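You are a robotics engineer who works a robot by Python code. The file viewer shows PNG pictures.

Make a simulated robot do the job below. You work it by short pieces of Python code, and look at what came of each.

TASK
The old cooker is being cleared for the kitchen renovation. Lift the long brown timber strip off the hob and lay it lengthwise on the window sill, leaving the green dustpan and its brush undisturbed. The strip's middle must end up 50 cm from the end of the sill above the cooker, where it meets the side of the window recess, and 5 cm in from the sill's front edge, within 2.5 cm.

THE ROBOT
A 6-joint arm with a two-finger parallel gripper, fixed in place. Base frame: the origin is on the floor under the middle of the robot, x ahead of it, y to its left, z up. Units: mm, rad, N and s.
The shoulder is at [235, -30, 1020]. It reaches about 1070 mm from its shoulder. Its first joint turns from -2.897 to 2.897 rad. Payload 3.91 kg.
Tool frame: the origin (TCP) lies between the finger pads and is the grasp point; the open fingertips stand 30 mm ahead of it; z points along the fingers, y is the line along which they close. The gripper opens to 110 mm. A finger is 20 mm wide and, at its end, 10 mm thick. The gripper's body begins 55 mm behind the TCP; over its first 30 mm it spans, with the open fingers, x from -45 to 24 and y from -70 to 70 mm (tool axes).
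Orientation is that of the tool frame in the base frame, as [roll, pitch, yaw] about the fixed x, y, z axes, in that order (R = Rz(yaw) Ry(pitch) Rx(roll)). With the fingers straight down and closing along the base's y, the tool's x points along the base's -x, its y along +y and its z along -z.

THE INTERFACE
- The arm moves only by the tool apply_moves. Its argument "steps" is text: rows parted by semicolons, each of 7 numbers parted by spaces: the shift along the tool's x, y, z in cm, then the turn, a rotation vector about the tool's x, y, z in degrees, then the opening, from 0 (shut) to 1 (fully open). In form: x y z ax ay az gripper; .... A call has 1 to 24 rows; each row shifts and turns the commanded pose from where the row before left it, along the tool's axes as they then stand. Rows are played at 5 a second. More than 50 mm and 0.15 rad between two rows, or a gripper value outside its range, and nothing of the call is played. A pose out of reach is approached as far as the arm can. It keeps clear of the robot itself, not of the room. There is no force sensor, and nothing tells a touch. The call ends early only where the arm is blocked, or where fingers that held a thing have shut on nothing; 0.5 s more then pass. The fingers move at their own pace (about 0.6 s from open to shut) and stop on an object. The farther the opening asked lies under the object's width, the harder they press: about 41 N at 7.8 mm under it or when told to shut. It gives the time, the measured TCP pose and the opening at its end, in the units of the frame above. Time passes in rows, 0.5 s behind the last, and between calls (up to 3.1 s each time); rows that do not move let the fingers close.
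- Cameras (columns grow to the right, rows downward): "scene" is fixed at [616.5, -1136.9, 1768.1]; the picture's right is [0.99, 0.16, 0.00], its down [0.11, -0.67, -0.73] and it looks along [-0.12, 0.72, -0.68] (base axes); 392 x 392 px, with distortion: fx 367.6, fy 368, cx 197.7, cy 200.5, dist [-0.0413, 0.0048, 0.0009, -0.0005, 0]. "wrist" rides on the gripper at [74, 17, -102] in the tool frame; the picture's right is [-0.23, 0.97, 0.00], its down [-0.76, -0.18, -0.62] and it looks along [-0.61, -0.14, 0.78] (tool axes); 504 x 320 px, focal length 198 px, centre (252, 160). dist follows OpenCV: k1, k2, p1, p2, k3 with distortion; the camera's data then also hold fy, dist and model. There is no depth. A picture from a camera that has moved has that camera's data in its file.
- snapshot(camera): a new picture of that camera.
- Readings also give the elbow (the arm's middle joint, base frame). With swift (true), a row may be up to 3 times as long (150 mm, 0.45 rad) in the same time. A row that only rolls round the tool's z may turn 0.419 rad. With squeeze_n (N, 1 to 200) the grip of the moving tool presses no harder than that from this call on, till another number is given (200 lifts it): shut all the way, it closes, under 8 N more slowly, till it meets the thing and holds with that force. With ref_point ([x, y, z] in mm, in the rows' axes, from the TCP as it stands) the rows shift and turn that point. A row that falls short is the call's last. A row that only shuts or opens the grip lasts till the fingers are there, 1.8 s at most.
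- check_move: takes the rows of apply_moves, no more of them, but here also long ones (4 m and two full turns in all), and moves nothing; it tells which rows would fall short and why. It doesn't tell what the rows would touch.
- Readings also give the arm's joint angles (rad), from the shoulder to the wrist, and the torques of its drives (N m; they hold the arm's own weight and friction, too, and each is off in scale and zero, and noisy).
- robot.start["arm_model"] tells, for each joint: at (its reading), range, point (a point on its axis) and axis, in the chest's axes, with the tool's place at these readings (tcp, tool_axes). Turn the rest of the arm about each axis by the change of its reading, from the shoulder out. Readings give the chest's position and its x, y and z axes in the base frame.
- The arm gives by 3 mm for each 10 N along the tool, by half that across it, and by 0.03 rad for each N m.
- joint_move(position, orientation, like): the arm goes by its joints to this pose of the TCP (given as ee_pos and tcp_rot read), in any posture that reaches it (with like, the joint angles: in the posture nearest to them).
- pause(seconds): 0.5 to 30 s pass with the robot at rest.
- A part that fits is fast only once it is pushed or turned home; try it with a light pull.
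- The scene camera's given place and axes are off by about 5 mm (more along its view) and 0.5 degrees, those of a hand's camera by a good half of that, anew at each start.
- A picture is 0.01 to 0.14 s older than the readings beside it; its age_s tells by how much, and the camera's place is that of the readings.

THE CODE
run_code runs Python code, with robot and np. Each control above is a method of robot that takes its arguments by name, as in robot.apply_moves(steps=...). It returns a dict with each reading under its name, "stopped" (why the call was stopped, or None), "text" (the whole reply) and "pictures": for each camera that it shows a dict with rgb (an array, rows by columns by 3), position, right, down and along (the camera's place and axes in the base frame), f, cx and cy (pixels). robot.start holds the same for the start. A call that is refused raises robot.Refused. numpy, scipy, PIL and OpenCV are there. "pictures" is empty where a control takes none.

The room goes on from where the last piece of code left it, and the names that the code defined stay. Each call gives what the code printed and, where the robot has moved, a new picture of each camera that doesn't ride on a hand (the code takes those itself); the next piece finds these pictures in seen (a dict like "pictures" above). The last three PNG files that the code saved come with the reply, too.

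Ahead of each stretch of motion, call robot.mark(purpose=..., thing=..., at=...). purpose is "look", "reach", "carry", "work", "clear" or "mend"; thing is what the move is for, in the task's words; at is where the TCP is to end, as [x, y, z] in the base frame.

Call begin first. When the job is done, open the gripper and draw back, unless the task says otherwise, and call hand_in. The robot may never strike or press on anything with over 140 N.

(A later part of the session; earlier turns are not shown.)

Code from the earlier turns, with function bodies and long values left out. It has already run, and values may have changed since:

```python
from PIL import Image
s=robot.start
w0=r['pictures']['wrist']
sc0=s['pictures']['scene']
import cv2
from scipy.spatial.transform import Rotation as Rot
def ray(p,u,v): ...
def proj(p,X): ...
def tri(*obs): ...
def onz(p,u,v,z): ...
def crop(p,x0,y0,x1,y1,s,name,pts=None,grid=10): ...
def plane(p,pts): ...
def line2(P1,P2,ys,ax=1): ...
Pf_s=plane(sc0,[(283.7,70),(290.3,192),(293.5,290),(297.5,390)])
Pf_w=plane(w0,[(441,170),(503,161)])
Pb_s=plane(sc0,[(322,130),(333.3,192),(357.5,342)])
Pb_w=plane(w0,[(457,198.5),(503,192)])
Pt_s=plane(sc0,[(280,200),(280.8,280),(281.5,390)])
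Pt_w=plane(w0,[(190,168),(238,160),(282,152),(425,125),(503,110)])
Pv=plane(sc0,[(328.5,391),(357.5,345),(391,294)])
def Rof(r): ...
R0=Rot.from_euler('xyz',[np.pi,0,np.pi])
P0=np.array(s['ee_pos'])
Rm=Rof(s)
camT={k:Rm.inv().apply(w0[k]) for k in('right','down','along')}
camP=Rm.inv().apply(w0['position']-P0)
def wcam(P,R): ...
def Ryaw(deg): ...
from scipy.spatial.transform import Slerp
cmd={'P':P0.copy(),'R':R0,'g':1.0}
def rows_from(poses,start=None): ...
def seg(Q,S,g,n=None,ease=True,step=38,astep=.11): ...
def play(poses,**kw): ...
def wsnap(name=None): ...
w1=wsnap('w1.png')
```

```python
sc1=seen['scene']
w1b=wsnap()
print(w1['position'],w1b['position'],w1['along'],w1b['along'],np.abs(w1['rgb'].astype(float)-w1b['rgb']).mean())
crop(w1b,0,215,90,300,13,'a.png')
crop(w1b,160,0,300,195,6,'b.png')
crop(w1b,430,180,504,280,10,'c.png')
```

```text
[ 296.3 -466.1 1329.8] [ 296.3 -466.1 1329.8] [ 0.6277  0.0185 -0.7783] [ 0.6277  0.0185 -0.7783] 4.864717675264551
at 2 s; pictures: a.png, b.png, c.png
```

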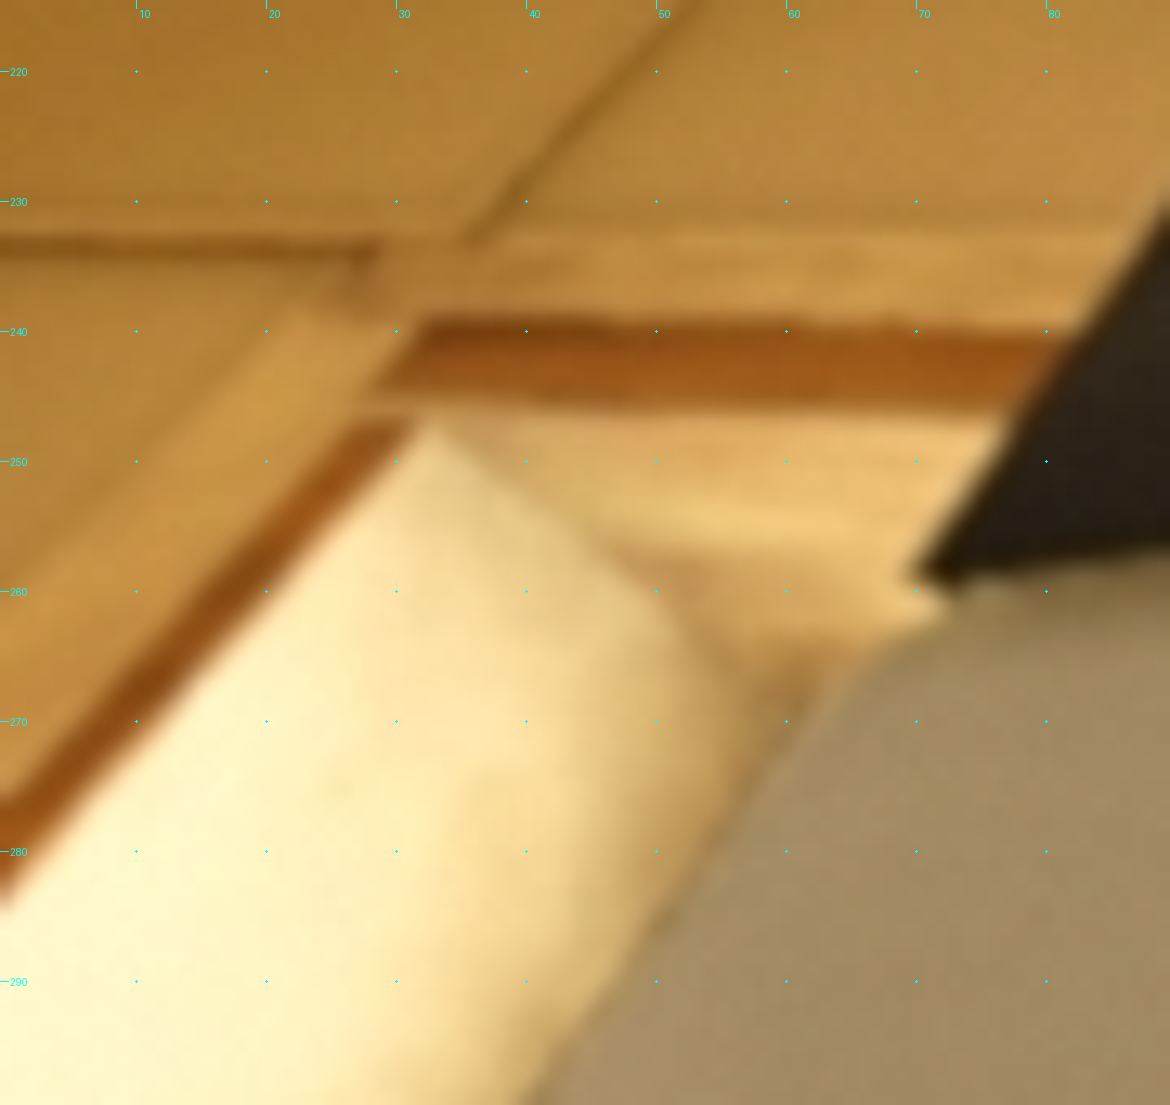

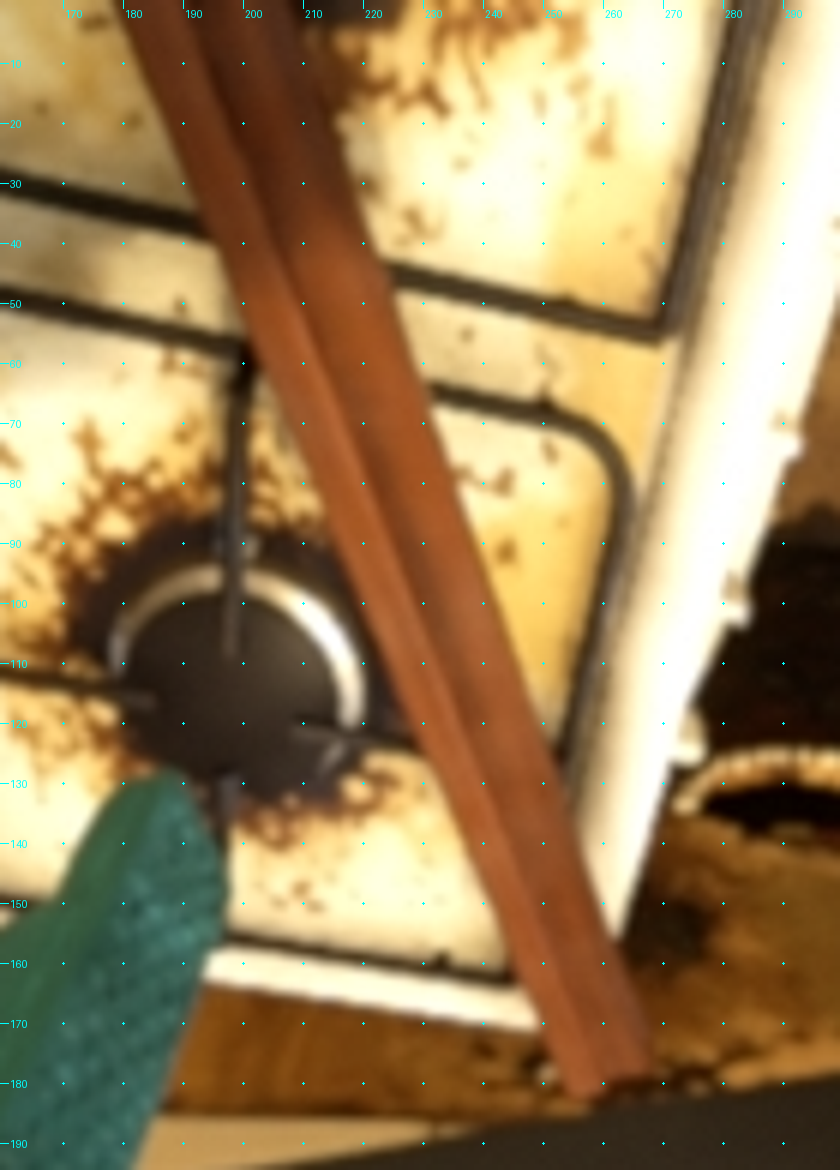

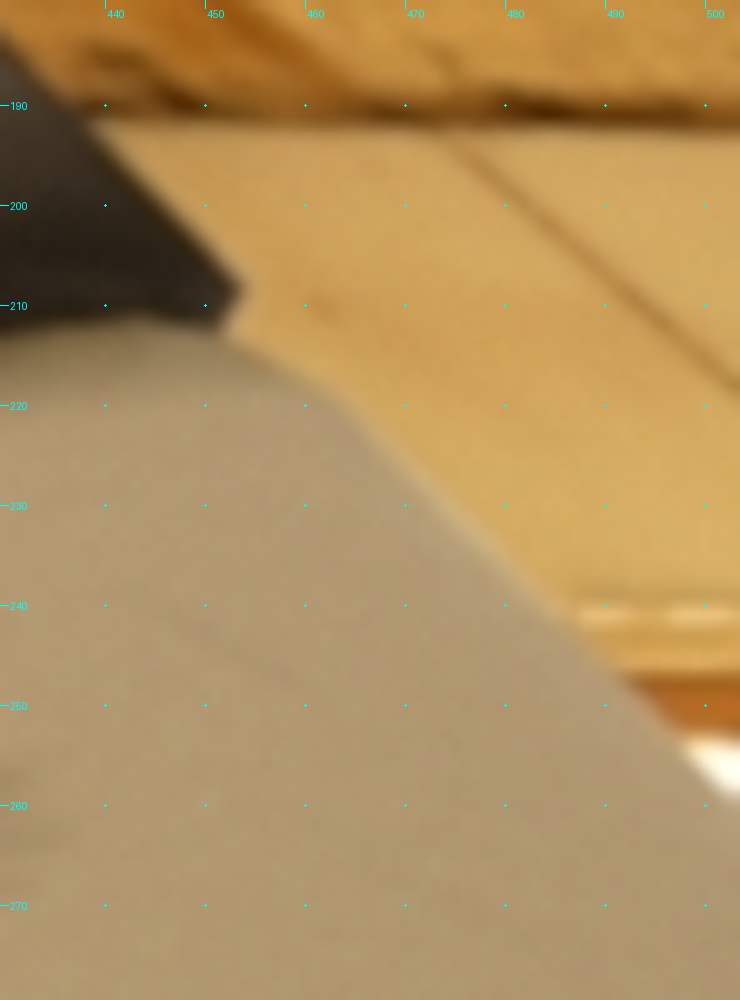

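```python
w1=w1b
def onplane(p,u,v,P):
    o,d=ray(p,u,v);return o+d*(P[1]-P[0]@o)/(P[0]@d)
Pf_w1=plane(w1,[(32,245.6),(75,246.5),(501,253.4)])
print('front',line2(Pf_s,Pf_w1,[-950,-450,0,200]))
print('front w-w',line2(Pf_w,Pf_w1,[100,200,300]))
print('corner on scene front plane',onplane(w1,31.5,246.2,Pf_s))
for z in (1095,1100,1105,1110):print(z,onz(w1,31.5,246.2,z),onz(w1,56,266,z))
Pv_w=plane(w1,[(32,247),(10,272),(0.5,283.5)])
print('vert',line2(Pv,Pv_w,[1100,1200,1300],2))
# strip edges
En_s=plane(sc0,[(252,243.8),(160,258),(14.3,278.3)])   # near top edge
Enb_s=plane(sc0,[(252,248.3),(160,262),(16,282.3)])
Ef_s=plane(sc0,[(250.5,237),(160,249.3),(17,269.3)])
En_0=plane(w0,[(250.5,147.5),(177,52),(139,0)]);En_1=plane(w1,[(177.5,0),(210,80),(254.5,181.5)])
Ef_0=plane(w0,[(262,140),(200,51),(161.5,0)]);Ef_1=plane(w1,[(207.5,0),(231,64),(269,178)])
Em_1=plane(w1,[(190,0),(222,80),(259.5,181)])
for n,a,b in [('near s0',En_s,En_0),('near s1',En_s,En_1),('nearb s1',Enb_s,En_1),('far s0',Ef_s,Ef_0),('far s1',Ef_s,Ef_1),('mid s1',Ef_s,Em_1),('near01',En_0,En_1),('far01',Ef_0,Ef_1)]:
    print(n,line2(a,b,[250,350,500,650],0).tolist())
print('grate',tri((sc0,179.5,278),(w0,187.5,94.5),(w1,198,108)),tri((sc0,197,283.5),(w0,193.7,112),(w1,197.5,129)),tri((sc0,191.5,273),(w0,199,102.5),(w1,208.5,121.5)))
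```

```text
front [[ 749.3 -950.  1102.1]
 [ 744.8 -450.  1102.4]
 [ 740.8    0.  1102.6]
 [ 739.   200.  1102.7]]
front w-w [[ 743.1  100.  1101. ]
 [ 748.   200.  1098.1]
 [ 752.9  300.  1095.2]]
corner on scene front plane [ 749.05926452 -953.16482989 1103.42365316]
1095 [ 765.90681536 -971.2889195  1095.        ] [ 871.59290389 -975.35440698 1095.        ]
1100 [ 755.90667023 -960.53106346 1100.        ] [ 859.34220321 -964.50997753 1100.        ]
1105 [ 745.90652509 -949.77320742 1105.        ] [ 847.09150253 -953.66554808 1105.        ]
1110 [ 735.90637996 -939.01535139 1110.        ] [ 834.84080186 -942.82111863 1110.        ]
vert [[ 748.1 -949.8 1100. ]
 [ 748.7 -947.9 1200. ]
 [ 749.4 -946.  1300. ]]
near s0 [[250.0, -588.8, 962.8], [350.0, -554.4, 964.9], [500.0, -503.0, 968.1], [650.0, -451.5, 971.3]]
near s1 [[250.0, -592.0, 966.7], [350.0, -556.9, 967.9], [500.0, -504.2, 969.6], [650.0, -451.5, 971.3]]
nearb s1 [[250.0, -596.0, 953.5], [350.0, -561.0, 954.4], [500.0, -508.4, 955.8], [650.0, -455.9, 957.1]]
far s0 [[250.0, -549.6, 953.5], [350.0, -514.6, 954.1], [500.0, -462.1, 955.1], [650.0, -409.6, 956.0]]
far s1 [[250.0, -548.8, 952.6], [350.0, -514.6, 954.1], [500.0, -463.2, 956.4], [650.0, -411.9, 958.6]]
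mid s1 [[250.0, -569.1, 975.7], [350.0, -535.2, 977.6], [500.0, -484.4, 980.4], [650.0, -433.6, 983.2]]
near01 [[250.0, -607.7, 915.1], [350.0, -568.7, 929.0], [500.0, -510.2, 949.9], [650.0, -451.7, 970.7]]
far01 [[250.0, -547.3, 960.9], [350.0, -514.5, 954.4], [500.0, -465.3, 944.8], [650.0, -416.1, 935.1]]
grate (array([ 474.3, -574.2,  943. ]), [0.7, 1.3, 0.9]) (array([ 524.6, -581.5,  940.6]), [0.9, 0.8, 0.9]) (array([ 502.9, -554.1,  944.1]), [1.2, 2.1, 1.0])
at 2 s; pictures: none, as the robot has not moved
```

```python
robot.mark(purpose='reach',thing='long brown timber strip',at=[349,-536,978])
r=play(seg((349,-536,1035),Ryaw(19.3),0.62))
w2=wsnap('w2.png')
```

```text
time: 3.6
ee_pos: [348.4, -537.7, 1034.4]
tcp_rot: [3.14, 0.004, -2.81]
finger_gap: 67.9
joint angles: [1.353, 0.218, 0.0, 1.908, 0.003, 1.018, -1.686]
joint torques: [-1.43, -25.09, -0.16, -10.88, -0.11, -0.02, 0.0]
elbow: [263.9, -160.1, 1430.0]
joints allow a turn about the tool's z of: [4.712, -1.222]
chest position: [235.4, 0.1, 1019.1]
chest axes: [[1.0, 0.0001, -0.0001], [-0.0001, 1.0, 0.0001], [0.0001, -0.0001, 1.0]]
stopped None cmd [ 349. -536. 1035.] []
at 4 s; pictures: scene, w2.png
```

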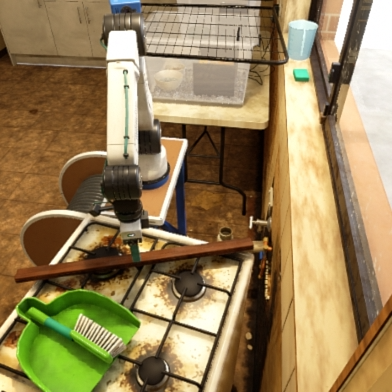

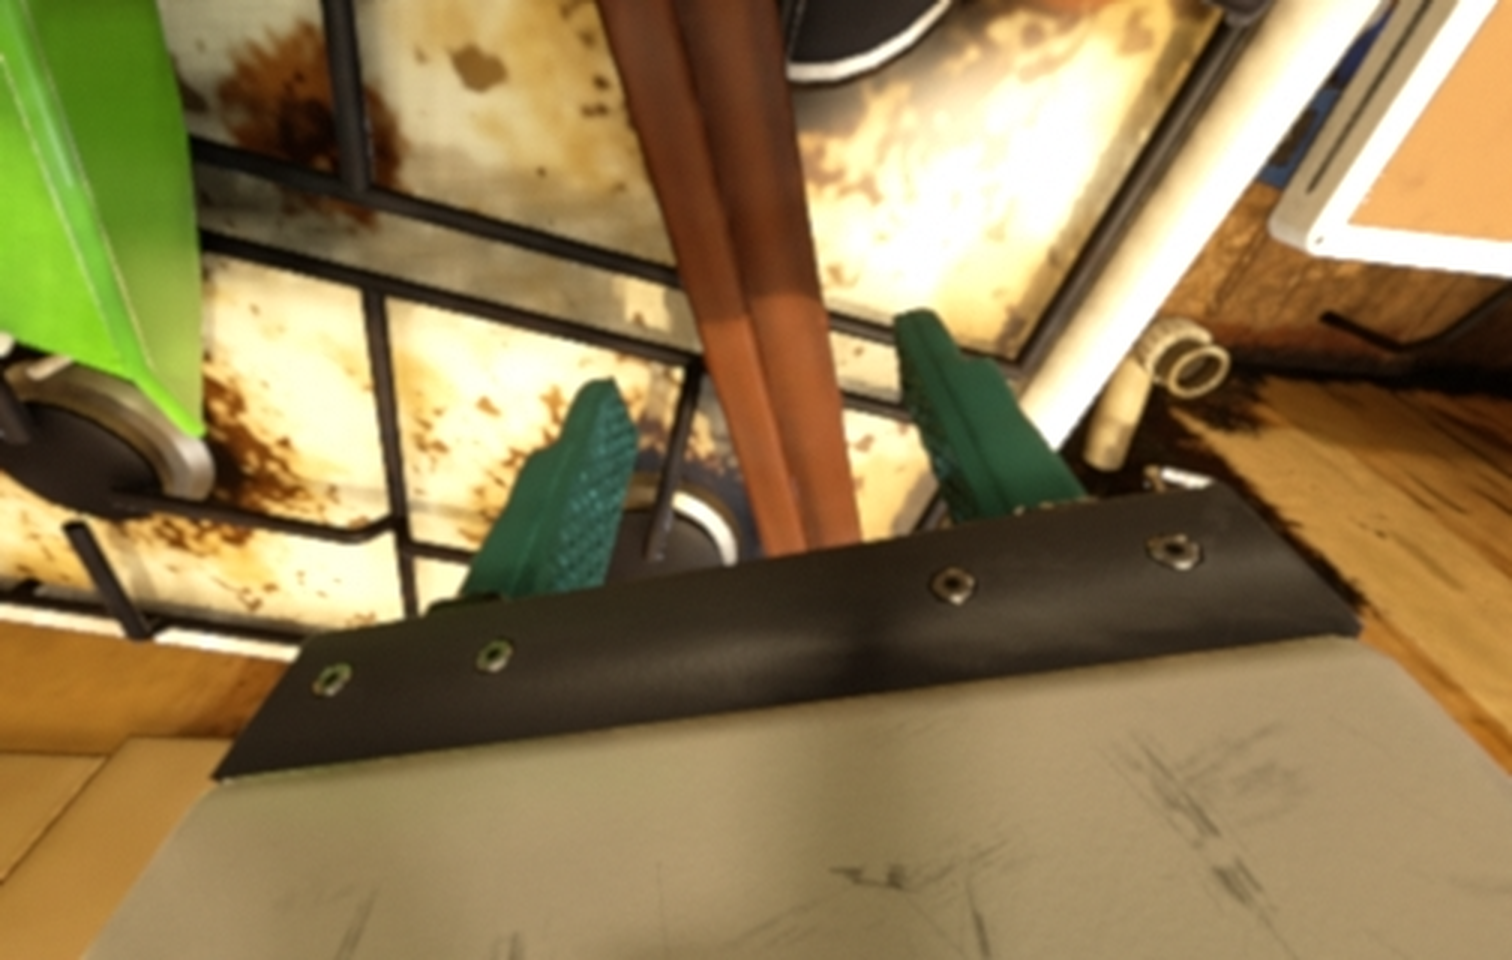

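```python
sc2=seen['scene']; w2=wsnap()
def avg(cam,n=8):
    ps=[robot.snapshot(camera=cam)['pictures'][cam] for _ in range(n)]
    p=dict(ps[-1]); p['rgb']=np.mean([q['rgb'] for q in ps],0).round().astype(np.uint8); return p
w2=avg('wrist'); sc2=avg('scene')
def gam(p,g=.6):
    q=dict(p); q['rgb']=(255*(p['rgb']/255.)**g).astype(np.uint8); return q
crop(gam(w2),170,0,340,195,6,'a.png')
crop(gam(sc2),100,220,200,310,12,'b.png')
crop(gam(sc2),5,255,60,295,20,'c.png',grid=5)
```

```text
at 4 s; pictures: a.png, b.png, c.png
```

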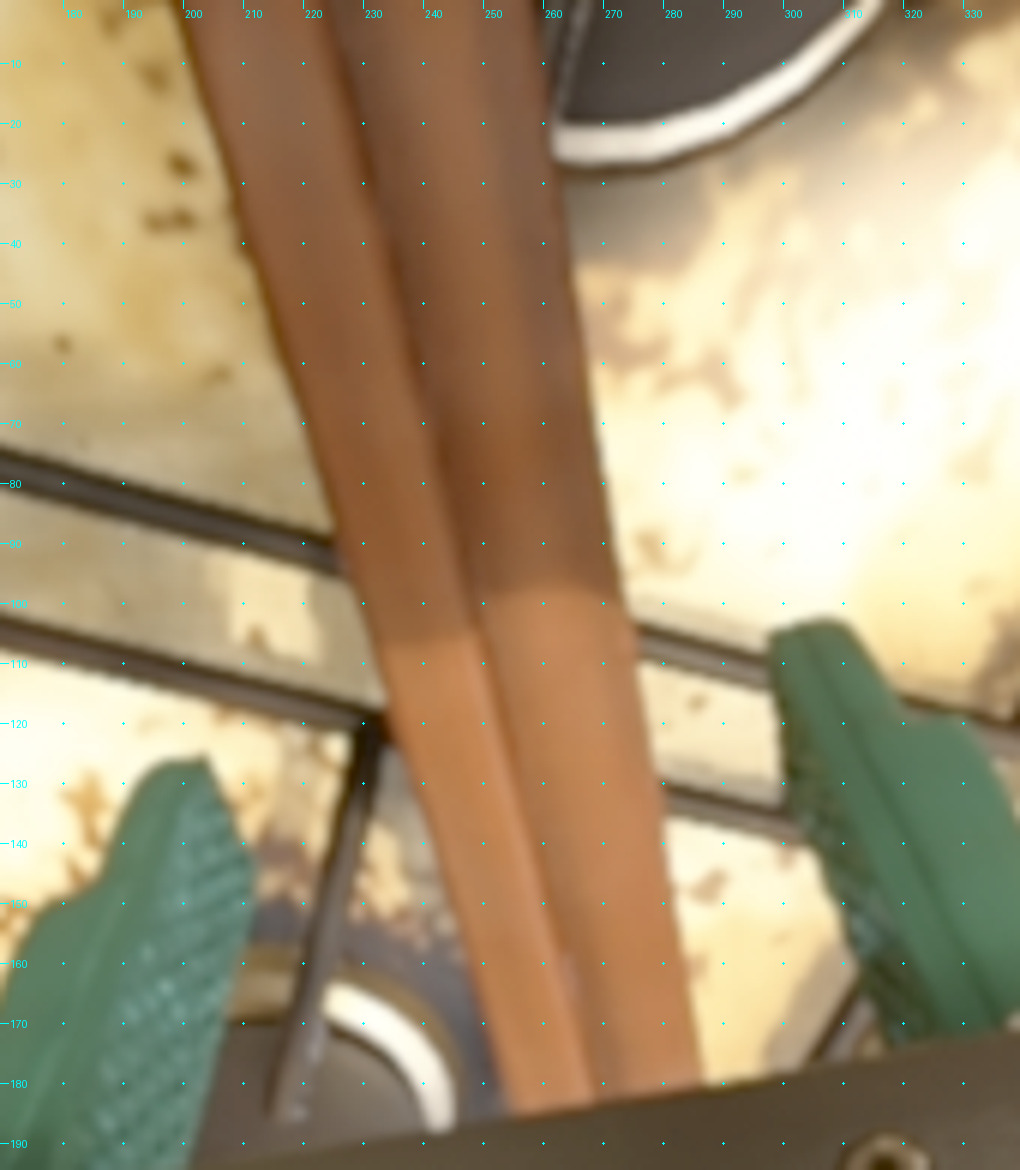

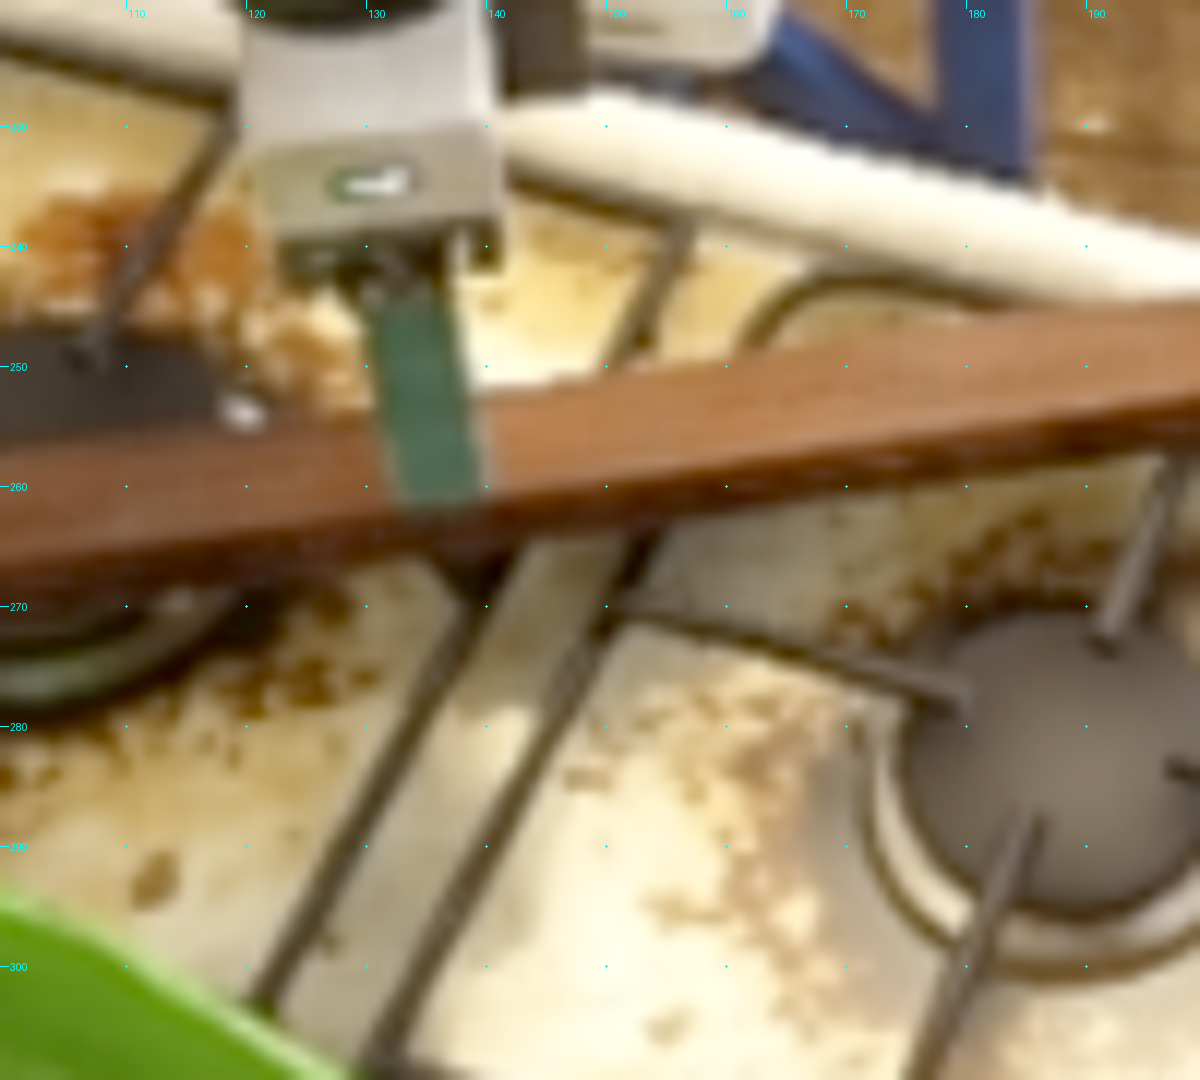

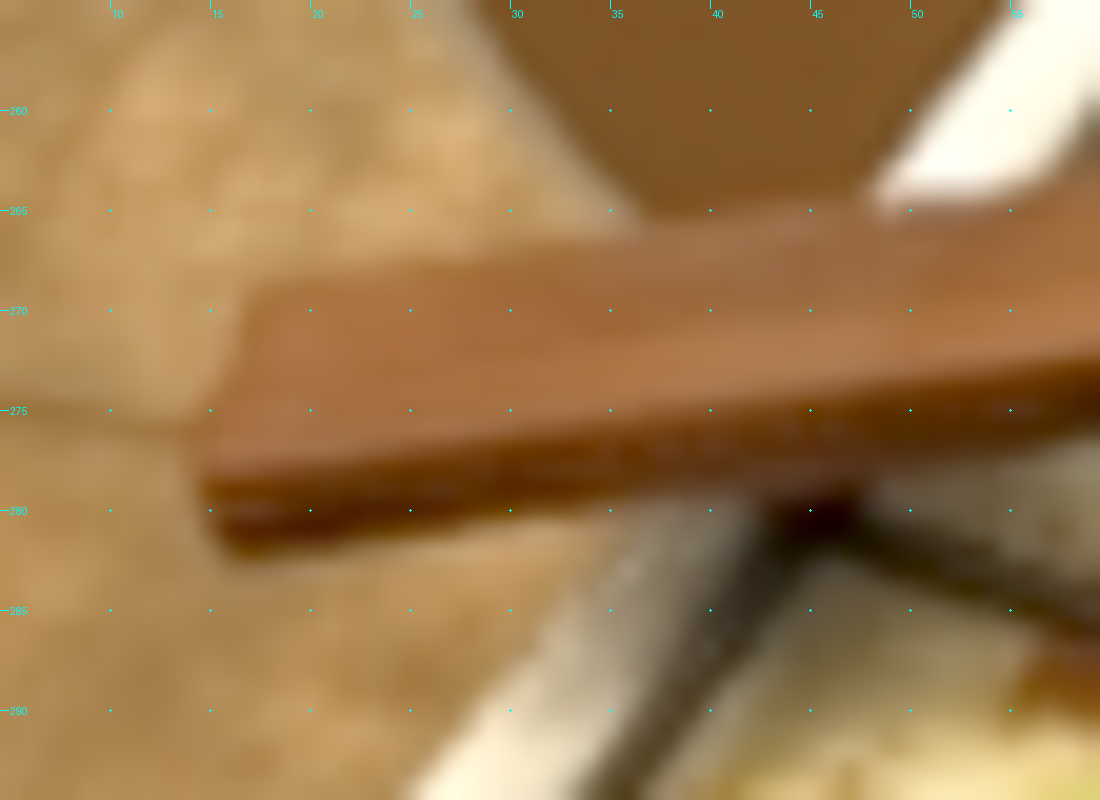

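```python
En_2=plane(w2,[(199,0),(215.5,60),(233,116),(254.5,184)])
Ef_2=plane(w2,[(261.5,22),(273.5,97),(280,135),(287,179)])
Em_2=plane(w2,[(222.5,0),(249,104),(268.5,183)])
for n,a,b in [('near s2',En_s,En_2),('far s2',Ef_s,Ef_2),('mid s2',Ef_s,Em_2),('near02',En_0,En_2),('far02',Ef_0,Ef_2)]:
    print(n,line2(a,b,[250,350,500,650],0).tolist())
Rm=Rof(r);Pm=np.array(r['ee_pos'])
tips=[Pm+Rm.apply(v) for v in [(10,-44,30),(-10,-44,30),(10,-34,30),(-10,-34,30),(10,34,30),(-10,34,30),(10,44,30)]]
print(proj(sc2,tips).round(1).tolist());print(proj(w2,tips).round(1).tolist())
print('spot',tri((sc2,112.3,293),(w0,136,19.5),(w2,159.3,22)))
print('spot w',tri((w0,136,19.5),(w2,159.3,22)))
print('grate tip',tri((sc0,179.5,278),(w0,187.5,94.5),(w1,198,108),(w2,217,185.5)),tri((w0,187.5,94.5),(w1,198,108),(w2,217,185.5)))
print('junction',tri((w0,134,57.5),(w1,136,44.5),(w2,124.3,94)),tri((sc2,131.3,309),(w0,134,57.5),(w1,136,44.5),(w2,124.3,94)))
# near side bottom: vertical plane through near top edge
L=line2(En_s,En_2,[250,500],0); d=L[1]-L[0]; n=np.cross(d,[0,0,1]);n/=np.linalg.norm(n)
print(line2(Enb_s,(n,n@L[0]),[50,350,650],0), np.degrees(np.arctan2(d[1],d[0])))
```

```text
near s2 [[250.0, -588.7, 962.8], [350.0, -555.1, 965.7], [500.0, -504.7, 970.2], [650.0, -454.3, 974.6]]
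far s2 [[250.0, -546.8, 950.3], [350.0, -513.1, 952.5], [500.0, -462.7, 955.7], [650.0, -412.2, 959.0]]
mid s2 [[250.0, -570.1, 976.8], [350.0, -536.0, 978.4], [500.0, -484.8, 980.8], [650.0, -433.6, 983.3]]
near02 [[250.0, -588.7, 962.9], [350.0, -556.3, 960.2], [500.0, -507.7, 956.2], [650.0, -459.1, 952.2]]
far02 [[250.0, -547.1, 961.6], [350.0, -513.3, 958.3], [500.0, -462.6, 953.4], [650.0, -412.0, 948.4]]
[[132.1, 260.5], [139.8, 259.4], [131.9, 257.4], [139.6, 256.4], [130.9, 238.0], [138.2, 237.0], [130.8, 235.3]]
[[191.1, 131.3], [201.2, 152.0], [203.4, 128.7], [212.6, 149.7], [293.8, 109.3], [296.5, 133.2], [308.2, 106.3]]
spot (array([ 296.9, -628.9,  909. ]), [2.3, 1.2, 1.2])
spot w (array([ 295.8, -629.4,  909.1]), [0.2, 0.2])
grate tip (array([ 474.3, -573.6,  943.4]), [0.9, 1.8, 0.5, 1.6]) (array([ 472.2, -572.5,  947. ]), [1.2, 0.4, 1.0])
junction (array([ 364.6, -673.8,  922.1]), [1.2, 1.3, 0.7]) (array([ 365.5, -674. ,  921.2]), [2.2, 1.8, 0.7, 1.3])
[[  50.  -655.9  939.4]
 [ 350.  -555.1  947.3]
 [ 650.  -454.3  955.2]] 18.572348510407313
at 4 s; pictures: none, as the robot has not moved
```

```python
robot.mark(purpose='reach',thing='long brown timber strip',at=[349,-535,976.5])
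ps=seg((349,-534.5,976.5),Ryaw(19.2),0.56,n=4)
ps.append((ps[-1][0],ps[-1][1],0.0))
r=play(ps)
w3=wsnap('w3.png')
```

```text
time: 5.8
ee_pos: [347.9, -536.0, 975.0]
tcp_rot: [-3.141, 0.004, -2.81]
finger_gap: 39.7
joint angles: [1.351, 0.284, 0.0, 1.974, 0.003, 0.883, -1.686]
joint torques: [-1.26, -26.16, -0.26, -8.98, -0.09, 0.53, 0.07]
elbow: [271.6, -186.7, 1420.4]
joints allow a turn about the tool's z of: [4.712, -1.222]
chest position: [235.4, 0.0, 1019.1]
chest axes: [[1.0, -0.0001, -0.0001], [0.0001, 1.0, 0.0002], [0.0001, -0.0002, 1.0]]
stopped None cmd [ 349.  -534.5  976.5] []
at 6 s; pictures: scene, w3.png
```

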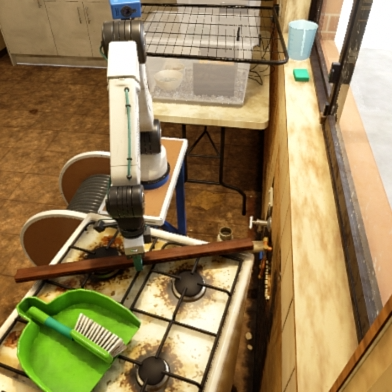

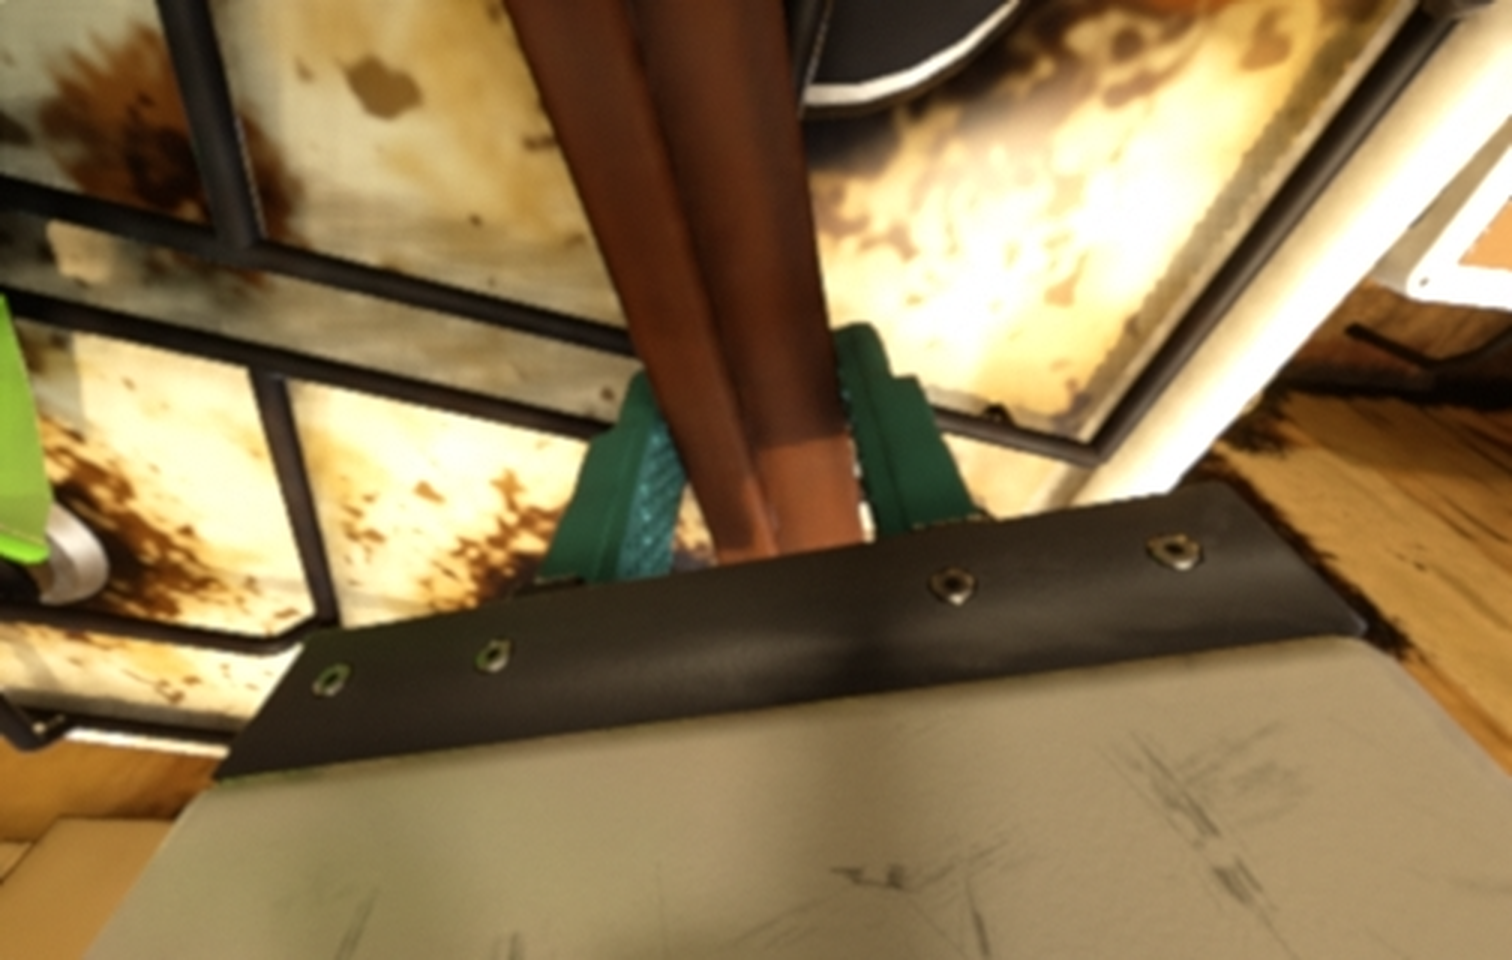

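```python
sc3=avg('scene'); w3=avg('wrist'); r3=r
def ss(t,a,b):
    x=np.clip((t-a)/(b-a),0,1); return 3*x*x-2*x**3
N=22; carry=[]
for i in range(1,N+1):
    t=i/N
    z=976.5+(1205-976.5)*ss(t,-.02,.46)-20*ss(t,.75,1)
    a=19.2+(90.4-19.2)*ss(t,.2,.92)
    k=ss(t,.24,1)
    P=np.array([349+(778-349)*k,-534.5+(-452+534.5)*k,z]); carry.append((P,Ryaw(a),0.0))
    e=327*np.array([np.cos(np.radians(a)),np.sin(np.radians(a)),0])
    print(P.round(0),round(a),(P+e-[0,0,29]).round(0),(P-e-[0,0,29]).round(0))
print(robot.check_move(steps=rows_from(carry+[(np.array([795,-452,1133.]),Ryaw(90.4),0.)]))['text'])
print(max(np.linalg.norm(a[0]-b[0]) for a,b in zip(carry,carry[1:])),max((a[1].inv()*b[1]).magnitude() for a,b in zip(carry,carry[1:])))
print('brush top',tri((sc0,80.5,314),(w0,75,24)))
crop(gam(sc3),100,220,200,310,12,'b.png')
```

```text
[ 349. -534.  988.] 19 [ 658. -427.  959.] [  40. -642.  959.]
[ 349. -534. 1007.] 19 [ 658. -427.  978.] [  40. -642.  978.]
[ 349. -534. 1033.] 19 [ 658. -427. 1004.] [  40. -642. 1004.]
[ 349. -534. 1064.] 19 [ 658. -427. 1035.] [  40. -642. 1035.]
[ 349. -534. 1096.] 19 [ 657. -425. 1067.] [  41. -644. 1067.]
[ 351. -534. 1128.] 21 [ 656. -416. 1099.] [  47. -652. 1099.]
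[ 362. -532. 1157.] 24 [ 660. -397. 1128.] [  64. -667. 1128.]
[ 379. -529. 1181.] 29 [ 667. -372. 1152.] [  92. -685. 1152.]
[ 403. -524. 1198.] 34 [ 675. -343. 1169.] [ 131. -706. 1169.]
[ 432. -518. 1205.] 40 [ 684. -310. 1176.] [ 180. -727. 1176.]
[ 465. -512. 1205.] 46 [ 692. -277. 1176.] [ 238. -747. 1176.]
[ 501. -505. 1205.] 53 [ 700. -245. 1176.] [ 303. -765. 1176.]
[ 539. -498. 1205.] 59 [ 706. -217. 1176.] [ 372. -779. 1176.]
[ 577. -491. 1205.] 66 [ 711. -192. 1176.] [ 444. -789. 1176.]
[ 615. -483. 1205.] 72 [ 715. -172. 1176.] [ 515. -795. 1176.]
[ 652. -476. 1205.] 78 [ 721. -157. 1176.] [ 583. -796. 1176.]
[ 686. -470. 1205.] 83 [ 728. -145. 1176.] [ 644. -794. 1176.]
[ 716. -464. 1201.] 87 [ 736. -138. 1172.] [ 696. -790. 1172.]
[ 742. -459. 1196.] 89 [ 746. -132. 1167.] [ 737. -786. 1167.]
[ 761. -455. 1191.] 90 [ 759. -128. 1162.] [ 763. -782. 1162.]
[ 774. -453. 1187.] 90 [ 771. -126. 1158.] [ 776. -780. 1158.]
[ 778. -452. 1185.] 90 [ 776. -125. 1156.] [ 780. -779. 1156.]
every row is in reach
39.13432426097479 0.11746038174103317
brush top (array([ 270.9, -731.4,  967.7]), [6.5, 6.5])
at 6 s; pictures: scene, b.png
```

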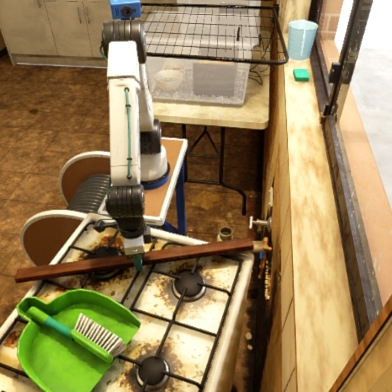

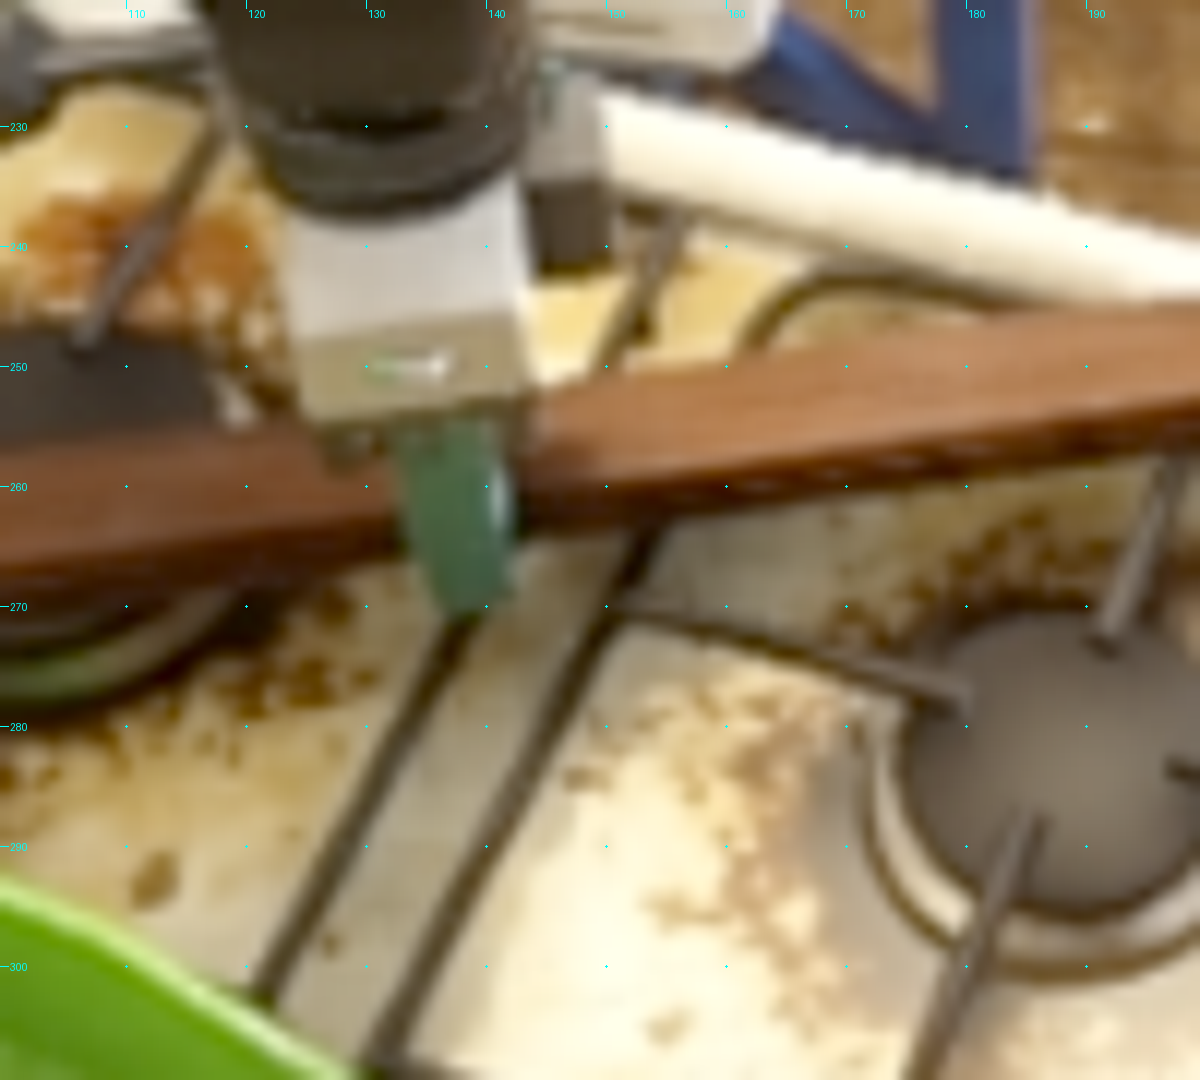

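```python
def ortho(p,z,x0,x1,y0,y1,res=.5):
    xs=np.arange(x0,x1,res);ys=np.arange(y1,y0,-res);X,Y=np.meshgrid(xs,ys)
    uv=proj(p,np.c_[X.ravel(),Y.ravel(),np.full(X.size,z)]).reshape(*X.shape,2).astype(np.float32)
    return cv2.remap(p['rgb'],uv[...,0],uv[...,1],cv2.INTER_CUBIC)
ims=[ortho(p,909,230,560,-720,-420) for p in (sc3,w0,w2,w3)]
Image.fromarray(np.vstack([np.hstack(ims[:2]),np.hstack(ims[2:])])).save('a.png')
crop(gam(w3),150,0,340,195,6,'b.png')
Rm=Rof(r3);Pm=np.array(r3['ee_pos'])
tips=[Pm+Rm.apply(v) for v in [(10,-30,30),(-10,-30,30),(10,-20,30),(10,20,30),(10,30,30)]]
print(proj(sc3,tips).round(1).tolist());print(proj(w3,tips).round(1).tolist())
Rm=Rof(s);Pm=P0
tips=[Pm+Rm.apply(v) for v in [(10,-65,30),(-10,-65,30),(10,55,30),(-10,55,30)]]
crop(gam(sc0),125,70,185,140,16,'c.png',pts=proj(sc0,tips))
```

```text
[[134.6, 269.3], [141.9, 268.3], [134.4, 266.4], [133.7, 255.1], [133.6, 252.4]]
[[210.2, 125.8], [218.9, 147.0], [222.8, 123.1], [275.7, 111.8], [289.6, 108.8]]
at 6 s; pictures: a.png, b.png, c.png
```

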